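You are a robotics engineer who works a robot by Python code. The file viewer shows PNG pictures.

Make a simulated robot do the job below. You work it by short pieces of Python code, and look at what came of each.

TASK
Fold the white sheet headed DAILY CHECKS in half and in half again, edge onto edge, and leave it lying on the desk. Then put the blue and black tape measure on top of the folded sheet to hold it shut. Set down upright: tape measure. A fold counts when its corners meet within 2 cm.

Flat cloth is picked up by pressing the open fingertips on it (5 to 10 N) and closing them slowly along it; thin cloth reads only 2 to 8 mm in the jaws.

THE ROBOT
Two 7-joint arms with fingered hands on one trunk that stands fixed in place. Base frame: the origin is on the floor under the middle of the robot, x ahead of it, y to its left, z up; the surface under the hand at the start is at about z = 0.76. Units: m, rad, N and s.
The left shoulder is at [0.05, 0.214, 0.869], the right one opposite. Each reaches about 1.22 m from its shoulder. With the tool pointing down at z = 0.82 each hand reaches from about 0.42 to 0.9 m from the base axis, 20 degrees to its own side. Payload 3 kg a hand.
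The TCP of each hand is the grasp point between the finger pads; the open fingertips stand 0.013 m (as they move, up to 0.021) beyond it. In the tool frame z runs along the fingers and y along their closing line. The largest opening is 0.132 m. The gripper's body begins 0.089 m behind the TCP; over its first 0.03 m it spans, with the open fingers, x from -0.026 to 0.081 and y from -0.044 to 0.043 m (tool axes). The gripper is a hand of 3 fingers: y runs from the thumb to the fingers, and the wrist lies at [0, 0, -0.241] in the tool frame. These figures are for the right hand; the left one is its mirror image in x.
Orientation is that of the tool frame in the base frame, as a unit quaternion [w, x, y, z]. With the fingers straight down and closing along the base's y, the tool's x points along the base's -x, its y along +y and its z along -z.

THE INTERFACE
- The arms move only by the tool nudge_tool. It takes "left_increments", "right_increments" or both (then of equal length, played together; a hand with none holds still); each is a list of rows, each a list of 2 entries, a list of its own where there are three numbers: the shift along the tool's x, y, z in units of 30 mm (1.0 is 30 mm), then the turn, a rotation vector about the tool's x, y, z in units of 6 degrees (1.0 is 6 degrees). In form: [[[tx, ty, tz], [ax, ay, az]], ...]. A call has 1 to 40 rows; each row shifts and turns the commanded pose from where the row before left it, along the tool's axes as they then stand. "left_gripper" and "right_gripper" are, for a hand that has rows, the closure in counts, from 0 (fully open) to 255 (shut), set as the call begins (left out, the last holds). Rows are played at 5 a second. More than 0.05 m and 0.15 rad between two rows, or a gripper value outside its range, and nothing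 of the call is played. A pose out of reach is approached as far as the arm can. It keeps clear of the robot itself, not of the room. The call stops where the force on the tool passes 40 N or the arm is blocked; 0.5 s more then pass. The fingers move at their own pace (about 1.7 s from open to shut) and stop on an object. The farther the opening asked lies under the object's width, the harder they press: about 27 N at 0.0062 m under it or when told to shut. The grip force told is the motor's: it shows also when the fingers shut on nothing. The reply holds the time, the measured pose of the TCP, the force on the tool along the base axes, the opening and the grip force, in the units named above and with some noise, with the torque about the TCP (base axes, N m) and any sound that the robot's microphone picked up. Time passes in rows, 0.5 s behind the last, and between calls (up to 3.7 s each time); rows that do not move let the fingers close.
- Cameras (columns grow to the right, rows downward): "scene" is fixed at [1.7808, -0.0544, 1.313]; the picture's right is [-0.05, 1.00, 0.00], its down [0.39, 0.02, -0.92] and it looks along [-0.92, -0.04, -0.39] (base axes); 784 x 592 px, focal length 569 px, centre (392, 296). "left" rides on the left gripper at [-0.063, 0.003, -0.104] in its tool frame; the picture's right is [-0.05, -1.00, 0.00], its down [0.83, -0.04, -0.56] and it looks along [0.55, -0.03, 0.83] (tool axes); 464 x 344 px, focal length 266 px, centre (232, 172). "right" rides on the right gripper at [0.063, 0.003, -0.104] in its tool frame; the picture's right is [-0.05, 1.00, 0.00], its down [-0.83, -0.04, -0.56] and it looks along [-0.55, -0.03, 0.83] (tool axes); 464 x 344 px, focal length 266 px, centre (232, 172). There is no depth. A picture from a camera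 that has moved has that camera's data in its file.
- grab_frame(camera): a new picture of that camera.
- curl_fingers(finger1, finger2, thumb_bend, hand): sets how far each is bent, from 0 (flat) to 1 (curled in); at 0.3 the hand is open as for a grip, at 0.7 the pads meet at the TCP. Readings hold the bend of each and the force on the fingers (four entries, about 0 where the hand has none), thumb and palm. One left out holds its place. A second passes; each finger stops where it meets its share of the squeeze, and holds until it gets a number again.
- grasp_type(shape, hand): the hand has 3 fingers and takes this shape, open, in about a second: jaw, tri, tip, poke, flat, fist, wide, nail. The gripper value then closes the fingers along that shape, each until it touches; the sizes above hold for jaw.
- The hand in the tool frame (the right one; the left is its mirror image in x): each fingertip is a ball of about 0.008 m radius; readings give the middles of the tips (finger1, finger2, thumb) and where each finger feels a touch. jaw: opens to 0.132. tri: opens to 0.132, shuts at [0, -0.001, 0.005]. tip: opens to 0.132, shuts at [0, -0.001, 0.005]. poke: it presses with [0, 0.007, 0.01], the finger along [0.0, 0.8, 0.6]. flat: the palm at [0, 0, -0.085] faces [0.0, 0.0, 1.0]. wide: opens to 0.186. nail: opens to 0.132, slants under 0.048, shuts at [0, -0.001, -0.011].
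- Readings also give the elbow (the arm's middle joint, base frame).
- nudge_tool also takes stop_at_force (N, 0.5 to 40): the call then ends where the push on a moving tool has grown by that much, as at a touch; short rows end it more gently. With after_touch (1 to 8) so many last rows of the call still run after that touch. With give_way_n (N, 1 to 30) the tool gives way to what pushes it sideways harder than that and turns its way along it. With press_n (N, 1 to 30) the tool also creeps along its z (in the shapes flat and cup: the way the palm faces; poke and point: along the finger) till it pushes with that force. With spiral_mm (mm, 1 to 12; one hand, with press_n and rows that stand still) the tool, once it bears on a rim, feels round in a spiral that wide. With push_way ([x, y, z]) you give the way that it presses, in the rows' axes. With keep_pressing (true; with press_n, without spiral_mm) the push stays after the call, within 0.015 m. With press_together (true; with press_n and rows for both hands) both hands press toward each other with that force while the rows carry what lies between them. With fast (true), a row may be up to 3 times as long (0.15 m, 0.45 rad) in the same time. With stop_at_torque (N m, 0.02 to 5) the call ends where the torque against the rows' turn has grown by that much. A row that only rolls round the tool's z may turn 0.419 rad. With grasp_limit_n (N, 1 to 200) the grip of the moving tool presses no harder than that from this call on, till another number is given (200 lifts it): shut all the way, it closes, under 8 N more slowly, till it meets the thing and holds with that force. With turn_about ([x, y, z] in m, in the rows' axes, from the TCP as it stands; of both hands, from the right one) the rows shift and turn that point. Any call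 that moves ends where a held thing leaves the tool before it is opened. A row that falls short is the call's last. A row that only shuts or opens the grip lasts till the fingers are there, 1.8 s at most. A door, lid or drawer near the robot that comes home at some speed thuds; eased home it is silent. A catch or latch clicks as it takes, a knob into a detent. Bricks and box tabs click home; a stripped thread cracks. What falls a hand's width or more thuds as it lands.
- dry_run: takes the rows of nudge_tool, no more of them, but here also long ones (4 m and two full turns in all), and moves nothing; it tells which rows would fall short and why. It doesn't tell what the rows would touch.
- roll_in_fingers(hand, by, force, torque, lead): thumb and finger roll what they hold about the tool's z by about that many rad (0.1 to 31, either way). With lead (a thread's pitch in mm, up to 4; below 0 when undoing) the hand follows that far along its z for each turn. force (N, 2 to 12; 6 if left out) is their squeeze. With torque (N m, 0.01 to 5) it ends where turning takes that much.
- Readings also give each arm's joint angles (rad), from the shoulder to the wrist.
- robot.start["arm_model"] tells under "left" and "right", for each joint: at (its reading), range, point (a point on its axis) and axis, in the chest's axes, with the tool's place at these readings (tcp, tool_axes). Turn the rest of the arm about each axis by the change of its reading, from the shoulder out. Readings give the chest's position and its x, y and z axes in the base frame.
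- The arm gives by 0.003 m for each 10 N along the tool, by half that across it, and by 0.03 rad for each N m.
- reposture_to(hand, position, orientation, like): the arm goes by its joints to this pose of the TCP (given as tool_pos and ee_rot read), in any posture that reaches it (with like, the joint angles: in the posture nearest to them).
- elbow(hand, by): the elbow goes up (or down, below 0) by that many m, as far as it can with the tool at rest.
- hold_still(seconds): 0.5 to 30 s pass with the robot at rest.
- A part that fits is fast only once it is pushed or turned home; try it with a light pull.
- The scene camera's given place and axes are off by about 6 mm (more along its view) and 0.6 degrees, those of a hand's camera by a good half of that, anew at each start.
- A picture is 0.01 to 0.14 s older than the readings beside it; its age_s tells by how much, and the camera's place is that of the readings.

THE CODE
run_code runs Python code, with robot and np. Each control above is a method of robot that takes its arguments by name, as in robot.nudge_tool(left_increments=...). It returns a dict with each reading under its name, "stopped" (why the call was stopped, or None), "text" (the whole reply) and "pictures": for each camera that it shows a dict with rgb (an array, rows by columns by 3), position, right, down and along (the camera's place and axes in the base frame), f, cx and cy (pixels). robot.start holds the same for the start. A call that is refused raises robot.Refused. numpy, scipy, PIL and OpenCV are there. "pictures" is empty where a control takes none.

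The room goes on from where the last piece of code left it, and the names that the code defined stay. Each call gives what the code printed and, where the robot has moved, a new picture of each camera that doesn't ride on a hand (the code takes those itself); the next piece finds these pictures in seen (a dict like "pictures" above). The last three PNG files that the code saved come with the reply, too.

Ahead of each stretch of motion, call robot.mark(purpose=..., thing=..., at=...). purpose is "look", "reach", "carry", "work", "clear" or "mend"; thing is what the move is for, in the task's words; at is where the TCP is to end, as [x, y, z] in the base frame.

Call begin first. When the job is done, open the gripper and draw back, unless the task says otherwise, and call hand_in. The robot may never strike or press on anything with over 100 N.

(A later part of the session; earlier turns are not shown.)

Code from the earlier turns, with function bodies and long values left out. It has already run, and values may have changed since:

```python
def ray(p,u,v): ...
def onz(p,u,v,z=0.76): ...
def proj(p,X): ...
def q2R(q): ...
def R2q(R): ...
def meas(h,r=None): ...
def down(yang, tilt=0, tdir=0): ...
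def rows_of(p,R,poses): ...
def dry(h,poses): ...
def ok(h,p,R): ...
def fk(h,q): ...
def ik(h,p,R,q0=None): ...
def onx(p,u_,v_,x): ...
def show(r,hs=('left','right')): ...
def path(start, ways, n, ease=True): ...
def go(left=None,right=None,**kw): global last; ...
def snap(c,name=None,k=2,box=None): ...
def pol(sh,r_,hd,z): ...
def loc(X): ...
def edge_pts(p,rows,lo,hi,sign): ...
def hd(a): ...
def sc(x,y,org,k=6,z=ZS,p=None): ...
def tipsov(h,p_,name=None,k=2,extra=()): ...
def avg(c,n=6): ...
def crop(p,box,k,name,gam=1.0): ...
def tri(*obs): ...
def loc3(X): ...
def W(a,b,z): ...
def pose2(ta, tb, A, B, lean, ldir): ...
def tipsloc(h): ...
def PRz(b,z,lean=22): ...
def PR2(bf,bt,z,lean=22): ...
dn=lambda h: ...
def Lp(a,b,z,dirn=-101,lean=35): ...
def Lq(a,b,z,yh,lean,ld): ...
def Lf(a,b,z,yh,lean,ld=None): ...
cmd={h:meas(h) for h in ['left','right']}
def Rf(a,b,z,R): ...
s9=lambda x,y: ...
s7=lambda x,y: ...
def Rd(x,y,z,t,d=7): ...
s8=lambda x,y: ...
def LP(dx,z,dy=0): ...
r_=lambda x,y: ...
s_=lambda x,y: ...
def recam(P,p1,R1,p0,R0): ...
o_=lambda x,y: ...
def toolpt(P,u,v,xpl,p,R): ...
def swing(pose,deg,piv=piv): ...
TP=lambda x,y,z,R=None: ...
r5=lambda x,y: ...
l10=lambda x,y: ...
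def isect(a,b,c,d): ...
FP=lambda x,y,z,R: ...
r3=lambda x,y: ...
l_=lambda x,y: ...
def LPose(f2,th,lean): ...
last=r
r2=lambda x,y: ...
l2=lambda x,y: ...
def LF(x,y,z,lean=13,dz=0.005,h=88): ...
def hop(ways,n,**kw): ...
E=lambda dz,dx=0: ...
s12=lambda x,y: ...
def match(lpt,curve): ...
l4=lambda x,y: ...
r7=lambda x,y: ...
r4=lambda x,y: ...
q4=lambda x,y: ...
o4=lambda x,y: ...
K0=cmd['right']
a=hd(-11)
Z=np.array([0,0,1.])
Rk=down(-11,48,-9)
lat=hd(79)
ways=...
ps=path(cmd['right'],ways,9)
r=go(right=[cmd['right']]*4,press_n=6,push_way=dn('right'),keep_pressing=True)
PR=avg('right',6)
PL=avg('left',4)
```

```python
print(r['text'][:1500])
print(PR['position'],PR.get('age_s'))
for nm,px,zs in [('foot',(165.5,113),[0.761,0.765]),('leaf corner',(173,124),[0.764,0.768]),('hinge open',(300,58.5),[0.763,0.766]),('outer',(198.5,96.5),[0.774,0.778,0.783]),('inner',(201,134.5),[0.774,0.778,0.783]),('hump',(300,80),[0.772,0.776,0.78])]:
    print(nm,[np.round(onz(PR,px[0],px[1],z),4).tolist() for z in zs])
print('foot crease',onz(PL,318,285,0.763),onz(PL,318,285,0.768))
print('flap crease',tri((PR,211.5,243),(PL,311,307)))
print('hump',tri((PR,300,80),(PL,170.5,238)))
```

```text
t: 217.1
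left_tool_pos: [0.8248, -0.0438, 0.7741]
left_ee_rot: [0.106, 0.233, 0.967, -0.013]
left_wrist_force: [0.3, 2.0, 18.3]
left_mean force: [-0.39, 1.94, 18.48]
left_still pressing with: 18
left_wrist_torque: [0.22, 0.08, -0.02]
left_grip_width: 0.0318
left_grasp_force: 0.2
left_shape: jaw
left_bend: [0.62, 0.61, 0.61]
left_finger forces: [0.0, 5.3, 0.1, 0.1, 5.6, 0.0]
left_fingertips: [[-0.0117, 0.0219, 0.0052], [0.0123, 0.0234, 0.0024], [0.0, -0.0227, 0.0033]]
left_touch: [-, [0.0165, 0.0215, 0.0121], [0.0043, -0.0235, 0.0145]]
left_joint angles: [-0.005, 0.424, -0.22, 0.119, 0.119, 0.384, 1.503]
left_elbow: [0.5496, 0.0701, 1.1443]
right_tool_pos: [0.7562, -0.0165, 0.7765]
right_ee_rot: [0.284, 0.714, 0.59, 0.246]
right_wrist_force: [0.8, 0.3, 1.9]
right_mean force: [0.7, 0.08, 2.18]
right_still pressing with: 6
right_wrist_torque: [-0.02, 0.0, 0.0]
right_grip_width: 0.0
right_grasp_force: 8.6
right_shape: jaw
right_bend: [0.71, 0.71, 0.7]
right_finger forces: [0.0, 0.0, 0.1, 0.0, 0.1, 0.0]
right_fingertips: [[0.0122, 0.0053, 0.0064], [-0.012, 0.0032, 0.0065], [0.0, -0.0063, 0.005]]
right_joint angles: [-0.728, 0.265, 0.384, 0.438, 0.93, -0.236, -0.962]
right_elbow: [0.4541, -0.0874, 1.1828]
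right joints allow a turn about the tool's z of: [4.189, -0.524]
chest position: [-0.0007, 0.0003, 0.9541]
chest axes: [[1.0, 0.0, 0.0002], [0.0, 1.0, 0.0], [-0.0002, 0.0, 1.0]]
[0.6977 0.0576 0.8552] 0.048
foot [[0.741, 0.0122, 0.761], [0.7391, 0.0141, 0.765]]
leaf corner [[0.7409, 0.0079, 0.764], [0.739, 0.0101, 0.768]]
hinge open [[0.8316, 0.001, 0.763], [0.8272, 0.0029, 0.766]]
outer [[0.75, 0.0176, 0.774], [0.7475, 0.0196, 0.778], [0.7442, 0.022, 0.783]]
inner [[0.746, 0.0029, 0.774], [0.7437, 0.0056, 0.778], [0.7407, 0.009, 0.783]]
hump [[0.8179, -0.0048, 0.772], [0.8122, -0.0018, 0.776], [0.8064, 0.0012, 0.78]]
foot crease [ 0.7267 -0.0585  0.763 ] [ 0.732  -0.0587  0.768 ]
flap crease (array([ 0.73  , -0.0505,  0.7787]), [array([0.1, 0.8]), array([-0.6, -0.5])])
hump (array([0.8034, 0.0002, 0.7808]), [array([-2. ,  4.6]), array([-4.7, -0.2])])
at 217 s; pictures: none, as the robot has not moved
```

```python
LT=np.array([[-0.012,0.0245,0.005],[0.012,0.0245,0.005],[0,-0.024,0.004]])
def LQ(x,y,z,lean=8,h=94,dz=0.0):
    f=np.array([x,y,z]); return LPose(f,f-0.05*hd(h)+np.array([0,0,dz]),lean)
m=meas('left'); cmd['left']=(m[0]-np.array([0,0,0.006]),m[1])
e=LQ(0.795,-0.008,0.800,7)
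print(e[0],np.round(e[1],3), [(e[0]+e[1]@t_).round(4) for t_ in LT])
ways=[(m[0]+np.array([0,0,0.006]),m[1]),(m[0]+np.array([-0.002,0.001,0.022]),m[1]),e]
print('short' in dry('left',path(cmd['left'],ways,9)))
robot.mark(purpose='reach',thing='white sheet headed DAILY CHECKS',at=e[0].round(3).tolist())
r=hop(ways,9)
show(last)
PR=avg('right',6); PL=avg('left',4)
crop(PR,(130,20,350,250),6,'r',0.9)
crop(PL,(120,100,360,344),5,'l',1.0)
```

```text
[ 0.8021 -0.0343  0.8051] [[-0.979  0.168  0.117]
 [ 0.172  0.985  0.028]
 [-0.11   0.048 -0.993]] [array([ 0.8185, -0.0121,  0.8026]), array([ 0.795, -0.008,  0.8  ]), array([ 0.7985, -0.0579,  0.8   ])]
False
t 219.4 stopped None
left pos [0.8008, -0.0351, 0.8038] F [-0.1, 0.8, 0.3] T [0.0, -0.01, 0.02] w 0.0347 g 0.0 ff [0.0, 0.1, 0.0, 0.1, 0.1, 0.0]
  tips [[0.8171, -0.0123, 0.8014], [0.7933, -0.008, 0.7988], [0.797, -0.0602, 0.7983]] bend [0.6, 0.6, 0.6]
t 219.4 stopped None
left pos [0.8008, -0.0351, 0.8038] F [-0.1, 0.8, 0.3] T [0.0, -0.01, 0.02] w 0.0347 g 0.0 ff [0.0, 0.1, 0.0, 0.1, 0.1, 0.0]
  tips [[0.8171, -0.0123, 0.8014], [0.7933, -0.008, 0.7988], [0.797, -0.0602, 0.7983]] bend [0.6, 0.6, 0.6]
right pos [0.7562, -0.0163, 0.7761] F [0.3, -0.8, 5.3] T [0.0, -0.04, -0.04] w 0.0 g 8.2 ff [0.0, 0.0, 0.0, 0.0, 0.1, 0.1]
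  tips [[0.7665, -0.0058, 0.7754], [0.763, -0.0296, 0.7741], [0.7552, -0.016, 0.7681]] bend [0.71, 0.71, 0.7]
at 219 s; pictures: scene, r.png, l.png
```

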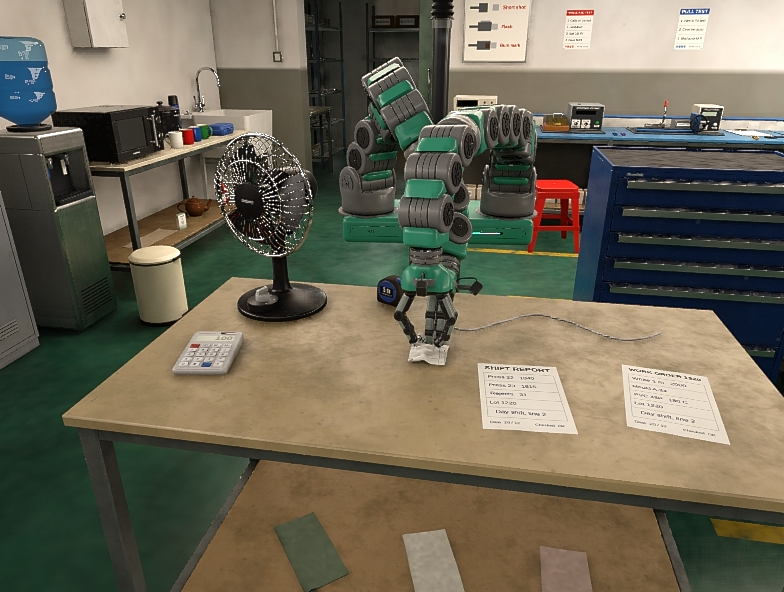

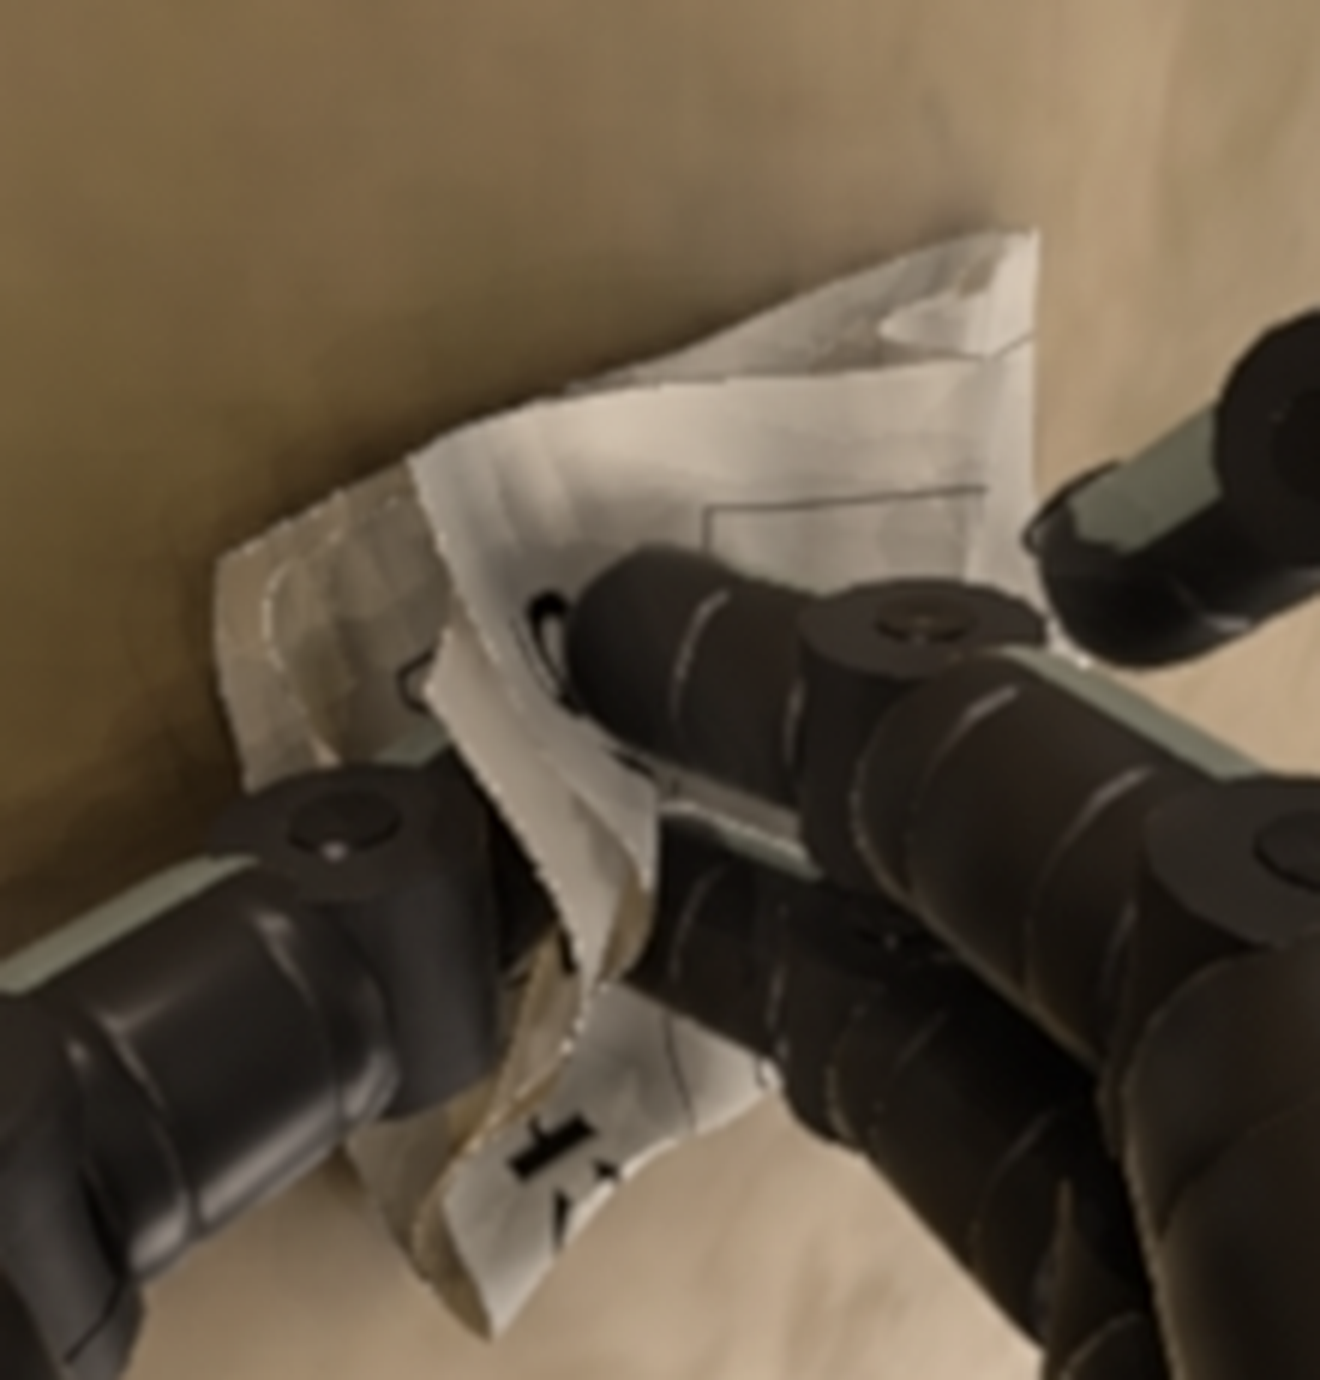

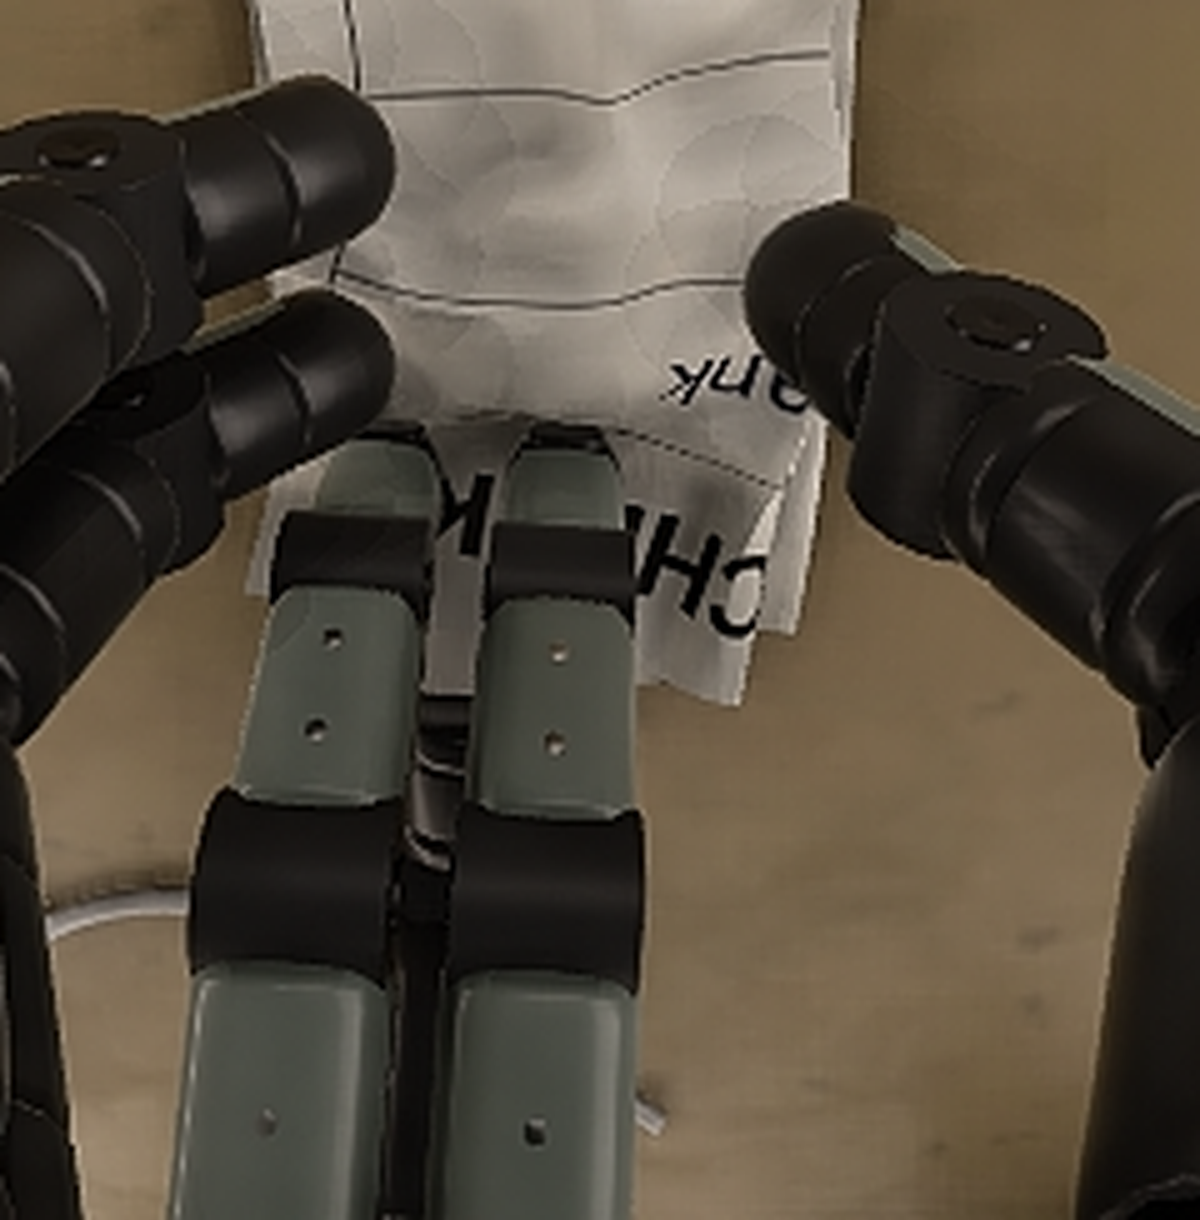

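```python
PS=avg('scene',6)
crop(PL,(140,30,330,260),5,'l',1.0)
crop(PS,(395,325,465,380),14,'s',1.0)
print('hinge open',onz(PR,130+1038/6,20+232/6,0.765),onz(PR,130+1038/6,20+232/6,0.772))
print('frame x1',tri((PR,130+1030/6,20+338/6),(PL,120+358/5,100+97/5)))
print('frame x2',tri((PR,130+985/6,20+490/6),(PL,120+337/5,100+272/5)))
print('foot open',tri((PR,130+218/6,20+557/6),(PL,120+247/5,100+594/5)))
print('flap crease',tri((PR,130+495/6,20+1340/6),(PL,120+741/5,100+704/5)))
print('foot crease',onz(PL,120+794/5,100+634/5,0.765))
```

```text
hinge open [0.831  0.0014 0.765 ] [0.8206 0.0058 0.772 ]
frame x1 (array([ 0.8161, -0.0077,  0.7718]), [array([-3., 10.]), array([-9.4, -3.5])])
frame x2 (array([ 0.7978, -0.0075,  0.7812]), [array([-0.7,  2.6]), array([-2.2, -1. ])])
foot open (array([0.741 , 0.0163, 0.7645]), [array([ 1.1, -7. ]), array([3.3, 1.9])])
flap crease (array([ 0.7301, -0.0492,  0.7792]), [array([-0. , -0.2]), array([0.1, 0.2])])
foot crease [ 0.7296 -0.0576  0.765 ]
at 219 s; pictures: l.png, s.png
```

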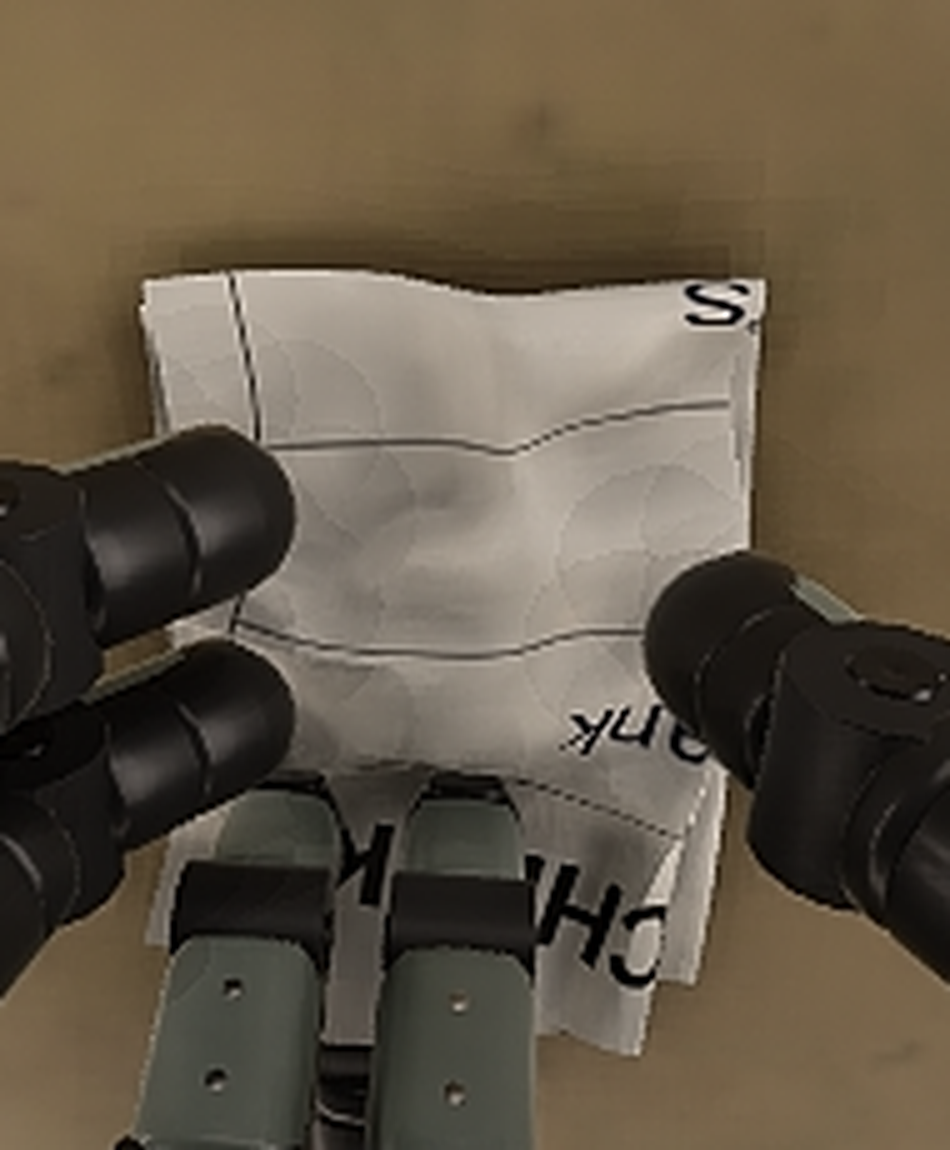

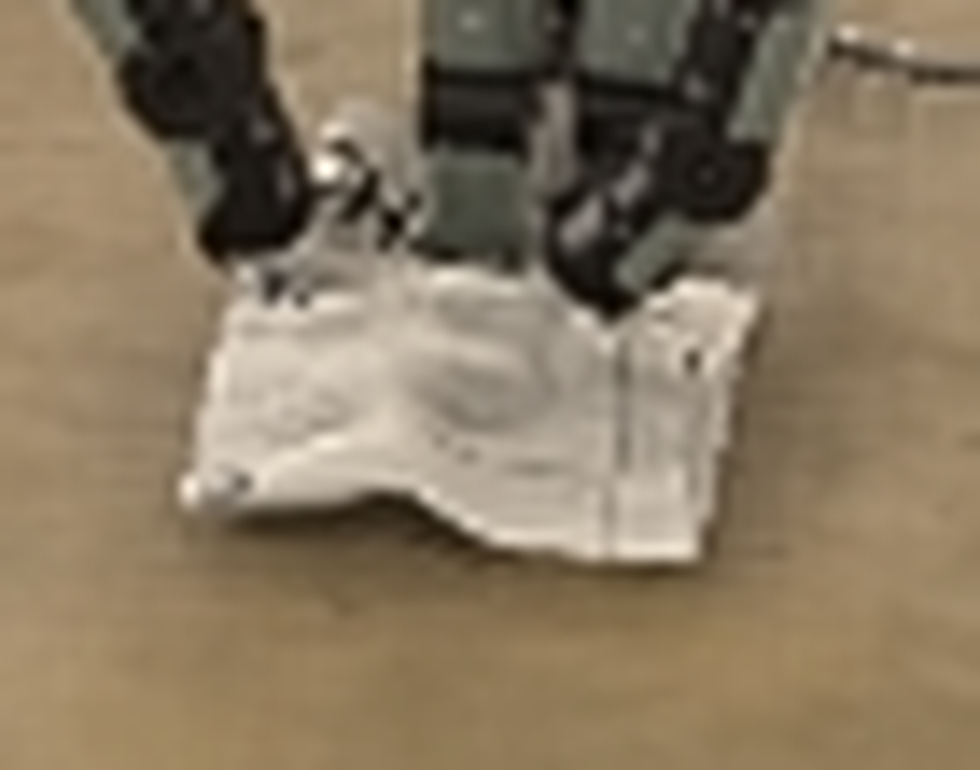

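```python
cmd['left']=meas('left')
robot.mark(purpose='work',thing='white sheet headed DAILY CHECKS',at=[0.828,-0.036,0.778])
r=robot.curl_fingers(finger1=0.35,hand='left'); last=r
show(r,['left']); print(r['left_fingertips'])
LT[1]=r['left_fingertips'][1]; LT[2]=r['left_fingertips'][2]; LT[0]=r['left_fingertips'][0]
ways=[LQ(0.7865,-0.006,0.787,6,94),LQ(0.7865,-0.006,0.7775,6,94),LQ(0.794,-0.007,0.7745,7,92),LQ(0.808,-0.009,0.7738,10,86)]
ps=path(cmd['left'],ways,14)
print('short' in dry('left',ps))
for w_ in ways: print([(w_[0]+w_[1]@t_).round(4).tolist() for t_ in LT])
```

```text
t 220.7 stopped None
left pos [0.8005, -0.0351, 0.8038] F [0.6, 0.2, -0.3] T [-0.02, 0.0, -0.01] w 0.0709 g 0.1 ff [0.0, 0.0, 0.0, 0.1, 0.0, 0.0]
  tips [[0.8232, 0.0213, 0.8031], [0.7931, -0.008, 0.7988], [0.7967, -0.0602, 0.7983]] bend [0.39, 0.6, 0.6]
[[-0.0124, 0.0593, 0.0048], [0.0125, 0.0252, 0.0048], [0.0, -0.0256, 0.0044]]
False
[[0.8166, 0.0245, 0.7905], [0.7864, -0.0048, 0.787], [0.7901, -0.057, 0.787]]
[[0.8166, 0.0245, 0.781], [0.7864, -0.0048, 0.7775], [0.7901, -0.057, 0.7775]]
[[0.8251, 0.0224, 0.7786], [0.794, -0.0058, 0.7745], [0.7958, -0.0581, 0.7745]]
[[0.8417, 0.017, 0.7796], [0.8081, -0.0078, 0.7738], [0.8044, -0.06, 0.7738]]
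at 221 s; pictures: scene
```

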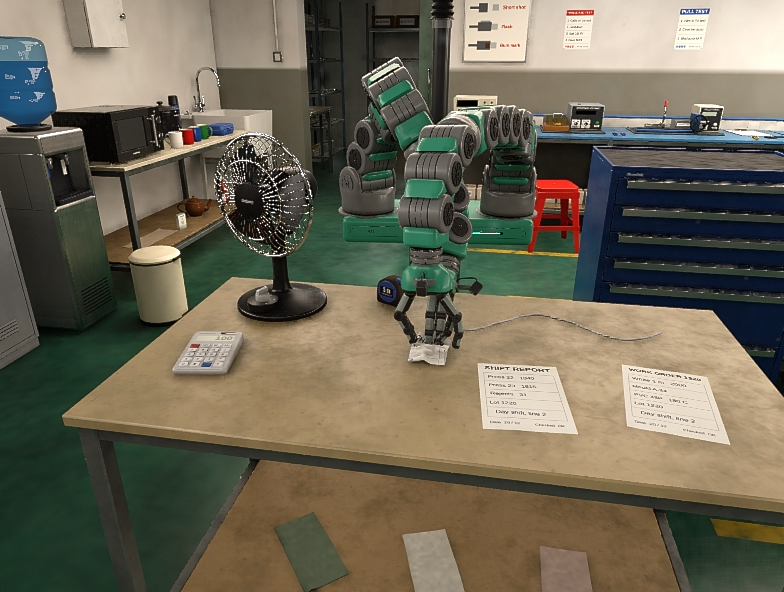

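```python
r=go(left=ps,stop_at_force=5)
show(r,['right'])
PR=avg('right',6); PL=avg('left',4)
crop(PR,(130,20,350,250),6,'r',0.9)
crop(PL,(110,80,370,330),5,'l',1.0)
```

```text
t 223.1 stopped stopped in row 9 (left hand): the force on the tool changed by as much as was asked; the commanded pose now lies on the row's line, as far along as the tool got
left pos [0.8002, -0.0328, 0.7796] F [-0.1, -0.1, 0.9] T [0.01, 0.01, 0.06] w 0.0776 g 0.0 ff [0.0, 0.0, 0.1, 0.0, 0.0, 0.1]
  tips [[0.8266, 0.0291, 0.7783], [0.794, -0.0054, 0.7745], [0.7953, -0.0577, 0.7741]] bend [0.35, 0.6, 0.6]
t 223.1 stopped stopped in row 9 (left hand): the force on the tool changed by as much as was asked; the commanded pose now lies on the row's line, as far along as the tool got
right pos [0.7544, -0.0162, 0.7778] F [3.1, 0.0, 5.9] T [-0.04, -0.05, -0.03] w 0.0 g 7.9 ff [0.0, 0.1, 0.0, 0.0, 0.0, 0.1]
  tips [[0.7643, -0.0062, 0.7789], [0.7612, -0.0295, 0.7758], [0.7534, -0.0158, 0.7698]] bend [0.71, 0.71, 0.7]
at 223 s; pictures: scene, r.png, l.png
```

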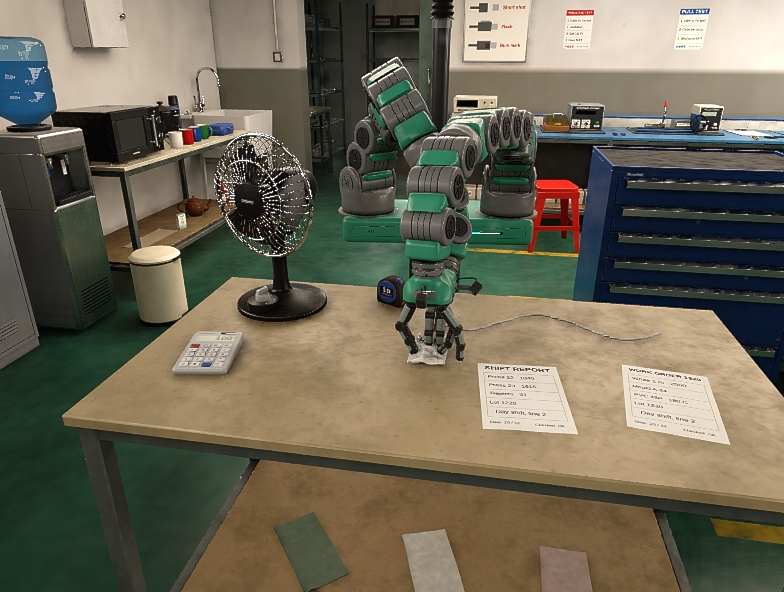

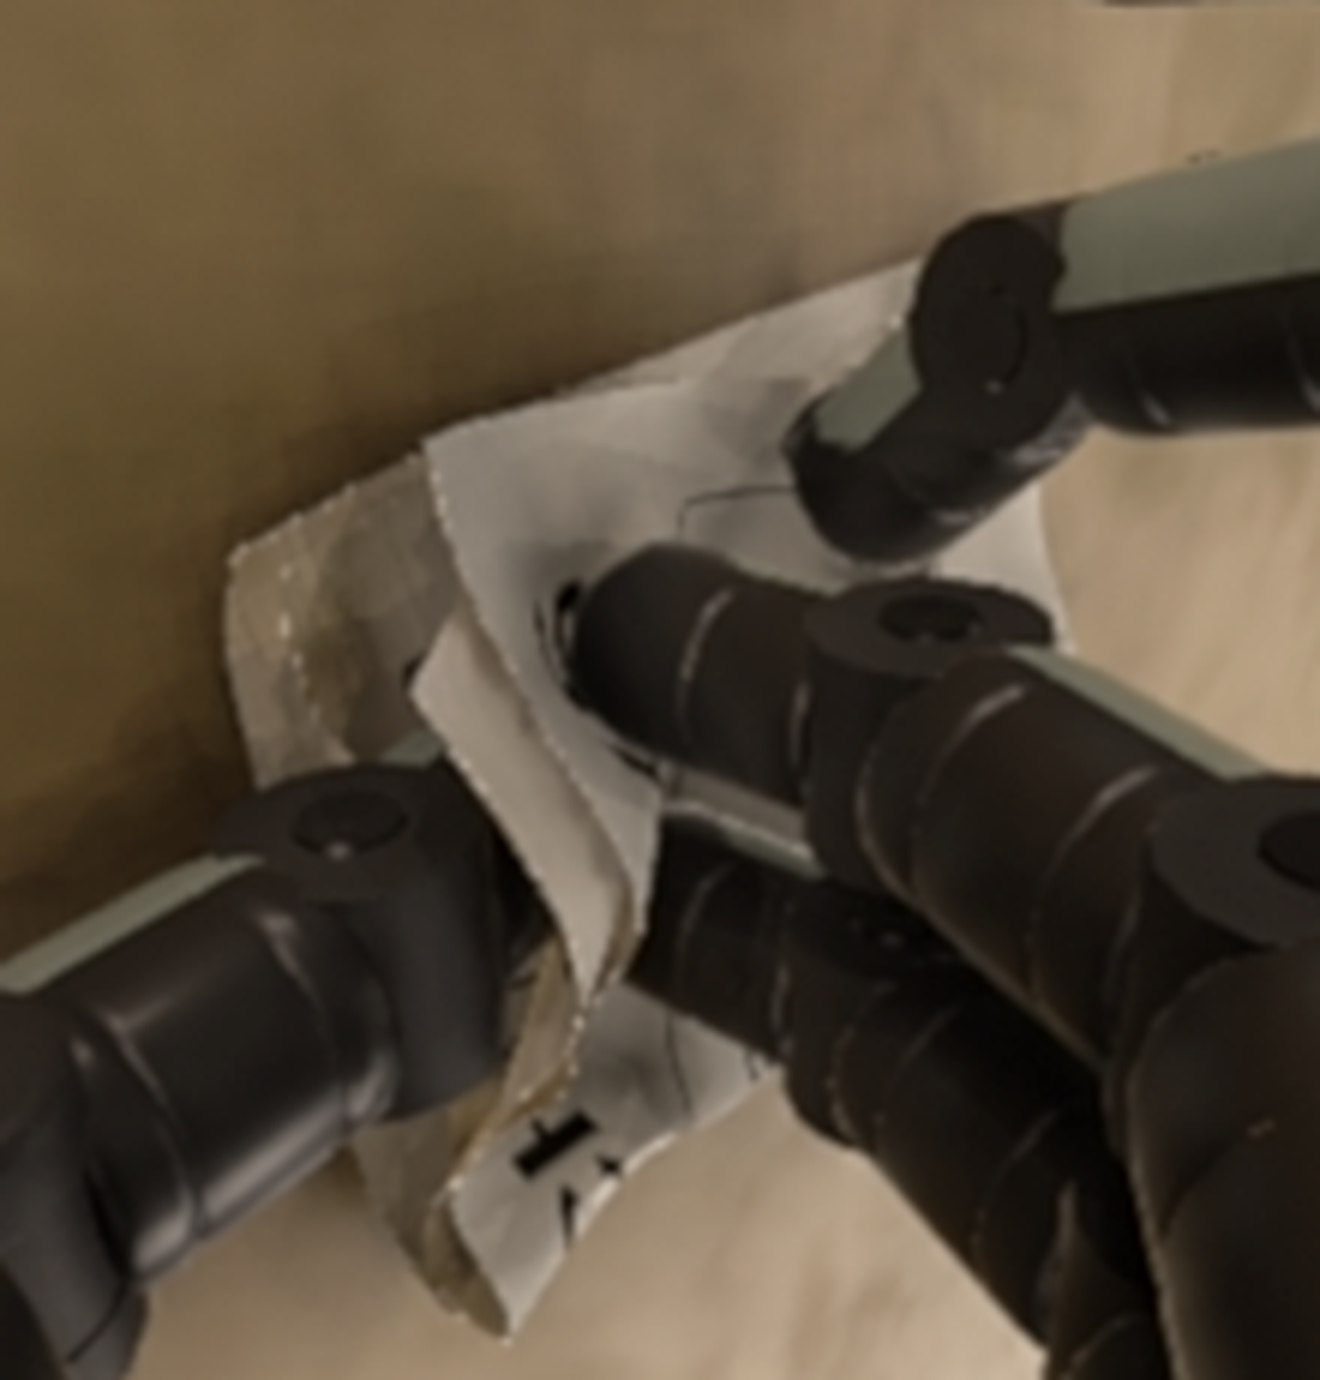

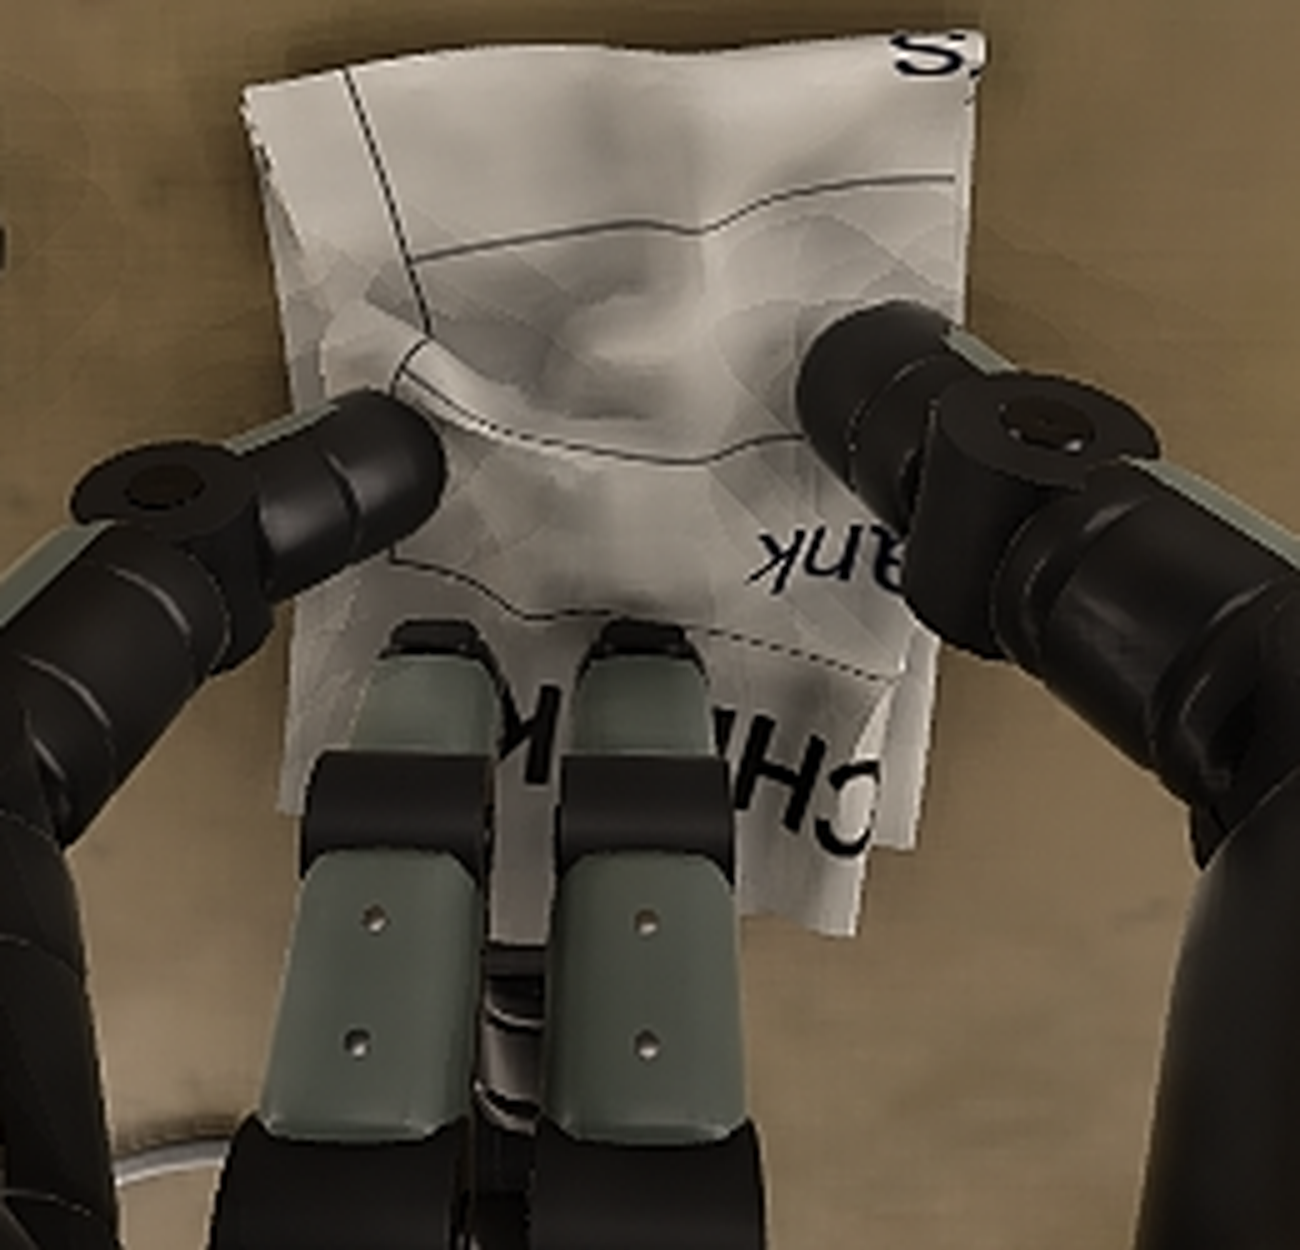

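```python
ways=[LQ(0.803,-0.008,0.7745,9,89),LQ(0.812,-0.0095,0.7742,11,85)]
ps=path(cmd['left'],ways,7)
r=go(left=ps,stop_at_force=6)
show(r,['right'])
PR=avg('right',6); PL=avg('left',4)
crop(PR,(130,20,350,250),6,'r',0.9)
crop(PL,(110,90,370,340),5,'l',1.0)
```

```text
t 224.9 stopped None
left pos [0.8141, -0.0367, 0.7796] F [-0.4, -0.4, 1.1] T [0.01, -0.01, 0.04] w 0.0776 g 0.1 ff [0.0, 0.0, 0.0, 0.1, 0.1, 0.0]
  tips [[0.8481, 0.0214, 0.7796], [0.8118, -0.0089, 0.7738], [0.8065, -0.0609, 0.774]] bend [0.35, 0.6, 0.6]
t 224.9 stopped None
right pos [0.7542, -0.0159, 0.7775] F [-0.3, -0.7, 7.0] T [-0.04, -0.05, 0.0] w 0.0 g 8.3 ff [0.0, 0.1, 0.0, 0.1, 0.1, 0.0]
  tips [[0.7641, -0.0059, 0.7786], [0.761, -0.0292, 0.7755], [0.7531, -0.0153, 0.7709]] bend [0.7, 0.71, 0.7]
at 225 s; pictures: scene, r.png, l.png
```

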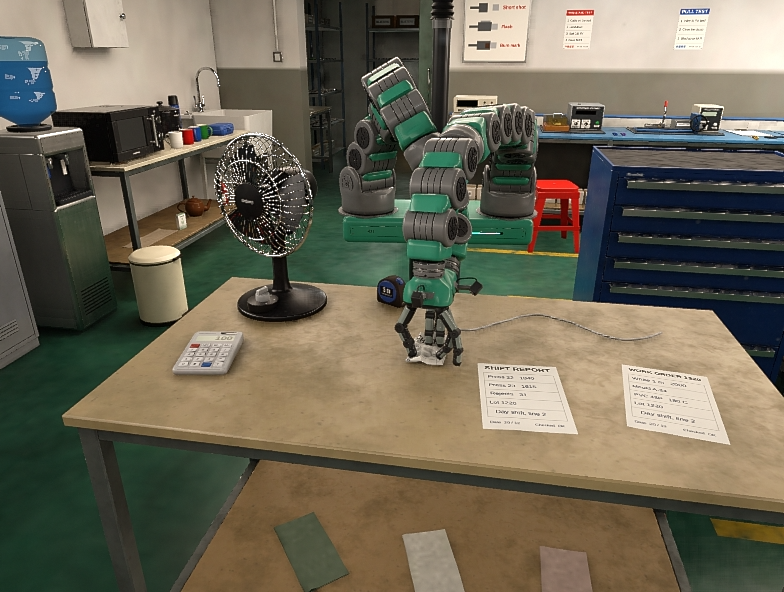

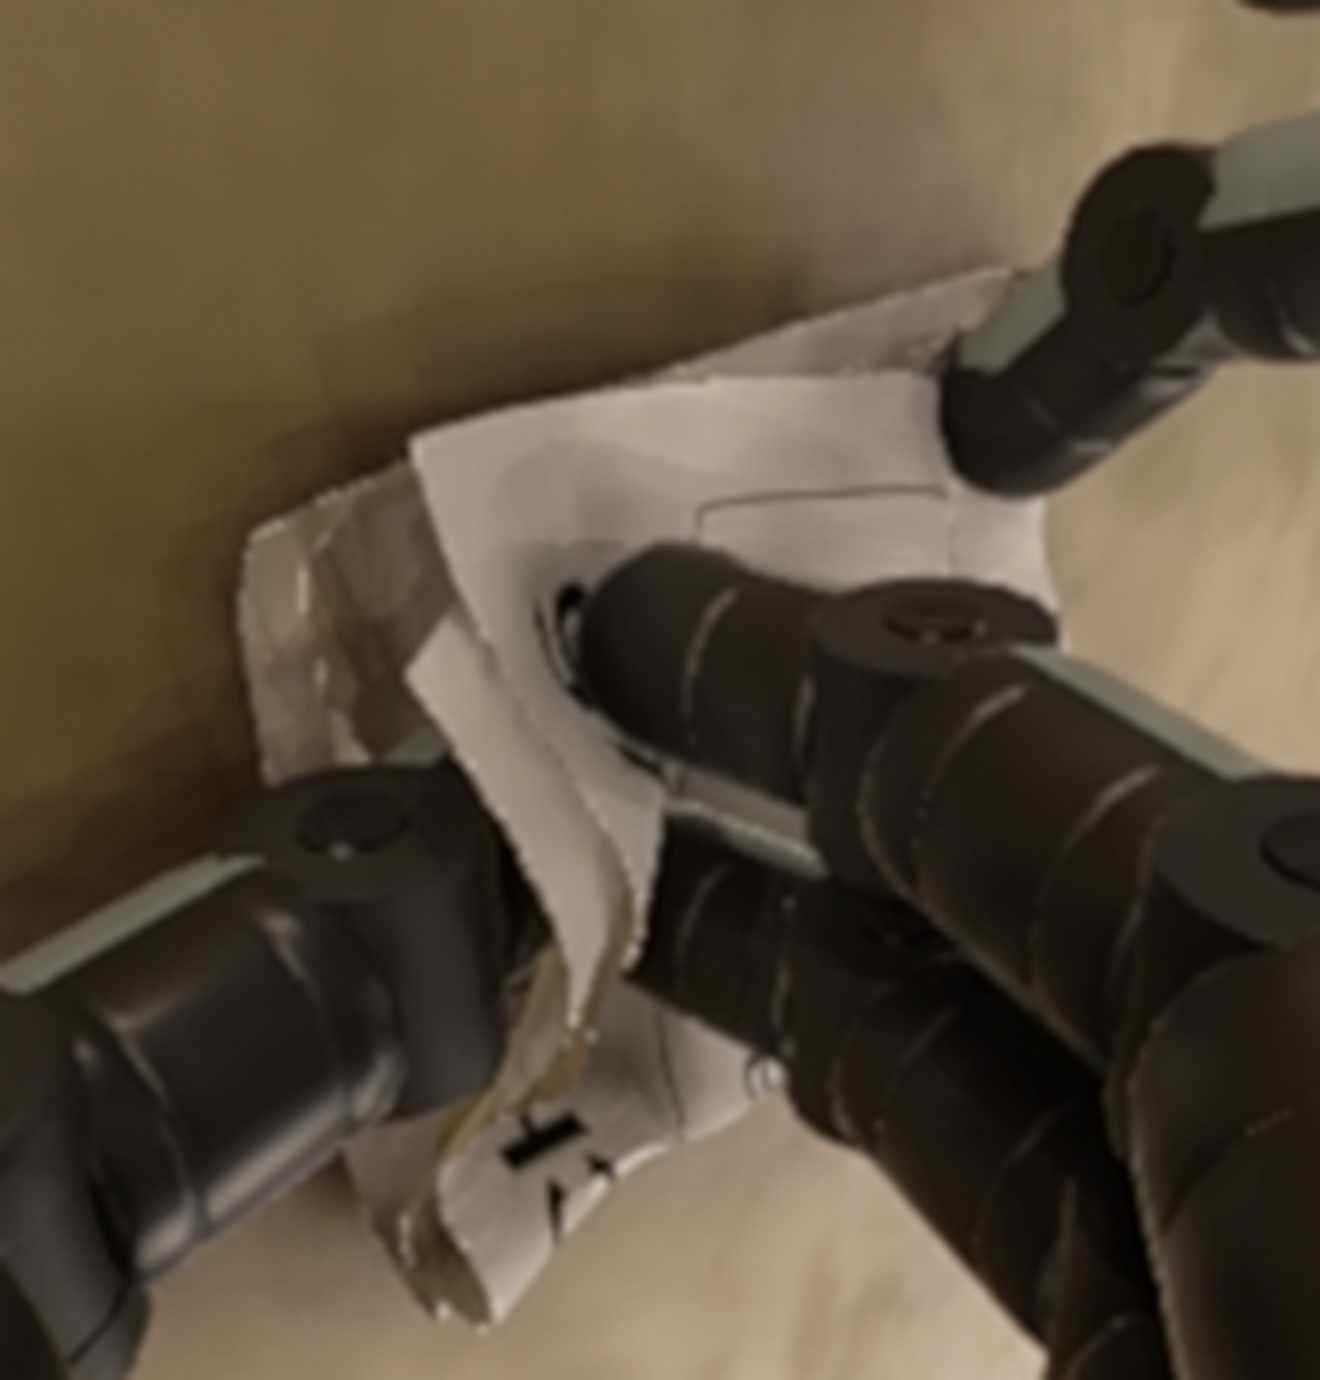

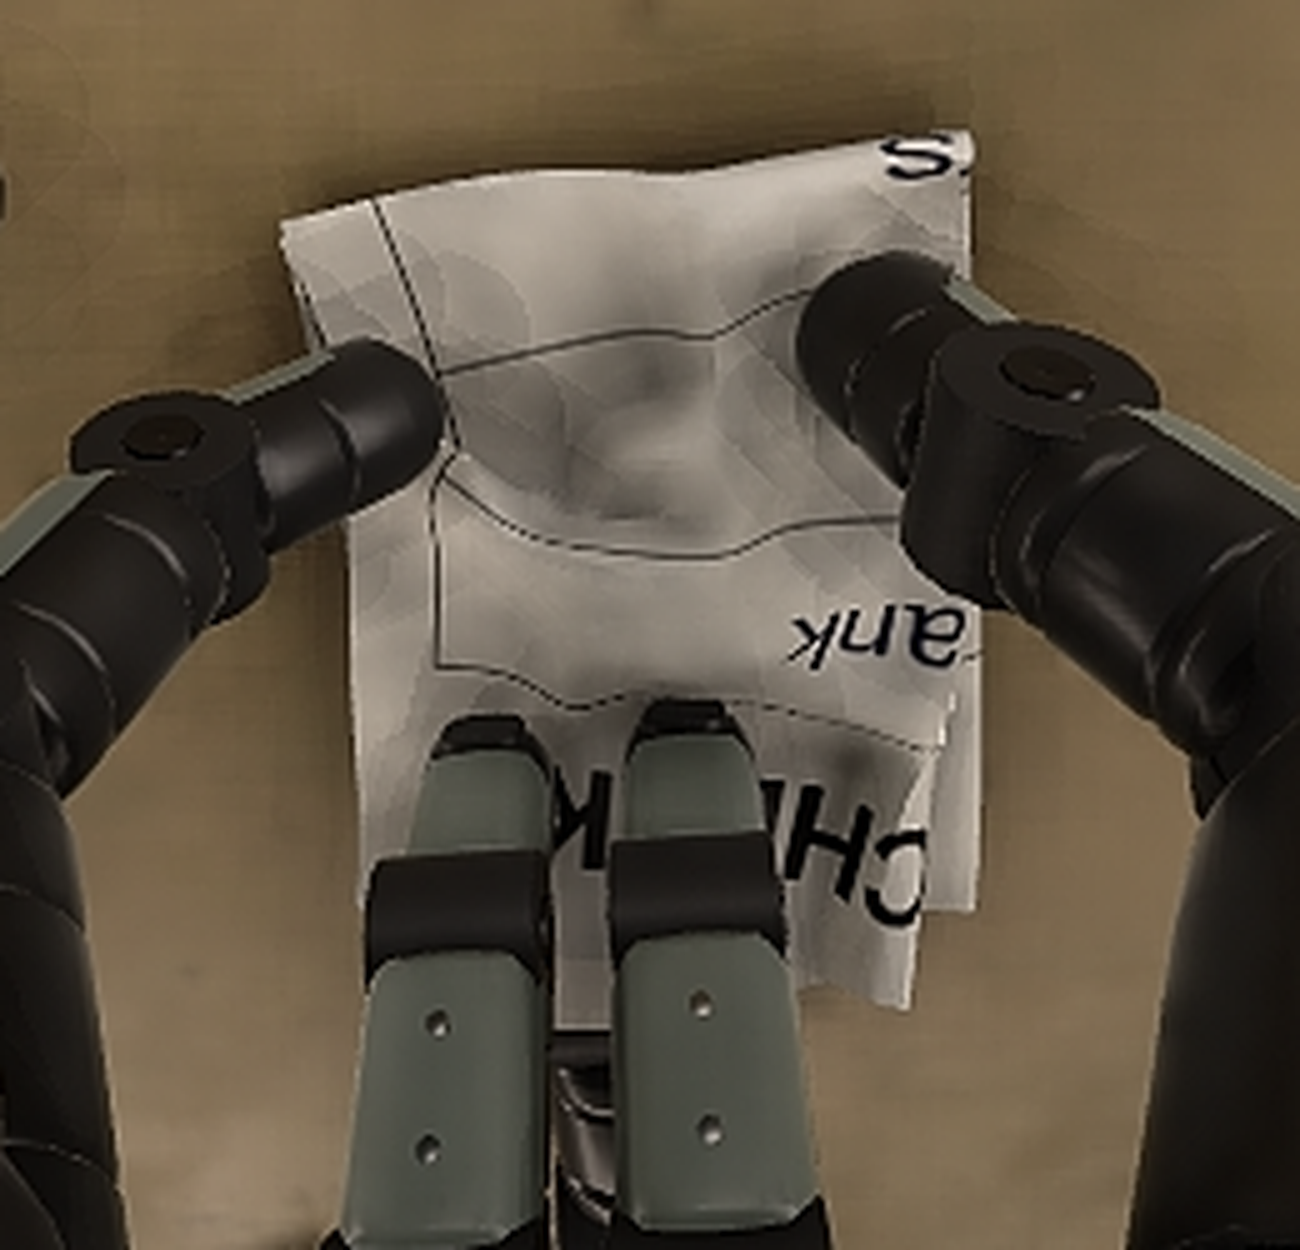

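```python
robot.mark(purpose='work',thing='white sheet headed DAILY CHECKS',at=[0.814,-0.037,0.775])
r=go(left=[cmd['left']]*7,press_n=13,push_way=dn('left'),keep_pressing=True)
show(r,['right'])
PR=avg('right',6); PL=avg('left',4)
crop(PR,(130,20,350,250),6,'r',0.9)
crop(PL,(110,90,370,340),5,'l',1.0)
```

```text
t 226.4 stopped None
left pos [0.8147, -0.0371, 0.7755] F [-3.8, 0.2, 12.7] T [-0.06, 0.15, 0.01] w 0.0767 g 4.6 ff [0.1, 2.6, 0.0, 0.1, 7.1, 0.0]
  tips [[0.8486, 0.0211, 0.7754], [0.8132, -0.0088, 0.7694], [0.8071, -0.061, 0.7709]] bend [0.35, 0.59, 0.59]
t 226.4 stopped None
right pos [0.7542, -0.0159, 0.7776] F [1.2, -0.1, 4.7] T [0.01, -0.02, -0.08] w 0.0 g 7.9 ff [0.1, 0.0, 0.0, 0.0, 0.0, 0.1]
  tips [[0.7641, -0.0059, 0.7787], [0.761, -0.0292, 0.7756], [0.7531, -0.0153, 0.771]] bend [0.7, 0.71, 0.7]
at 226 s; pictures: scene, r.png, l.png
```

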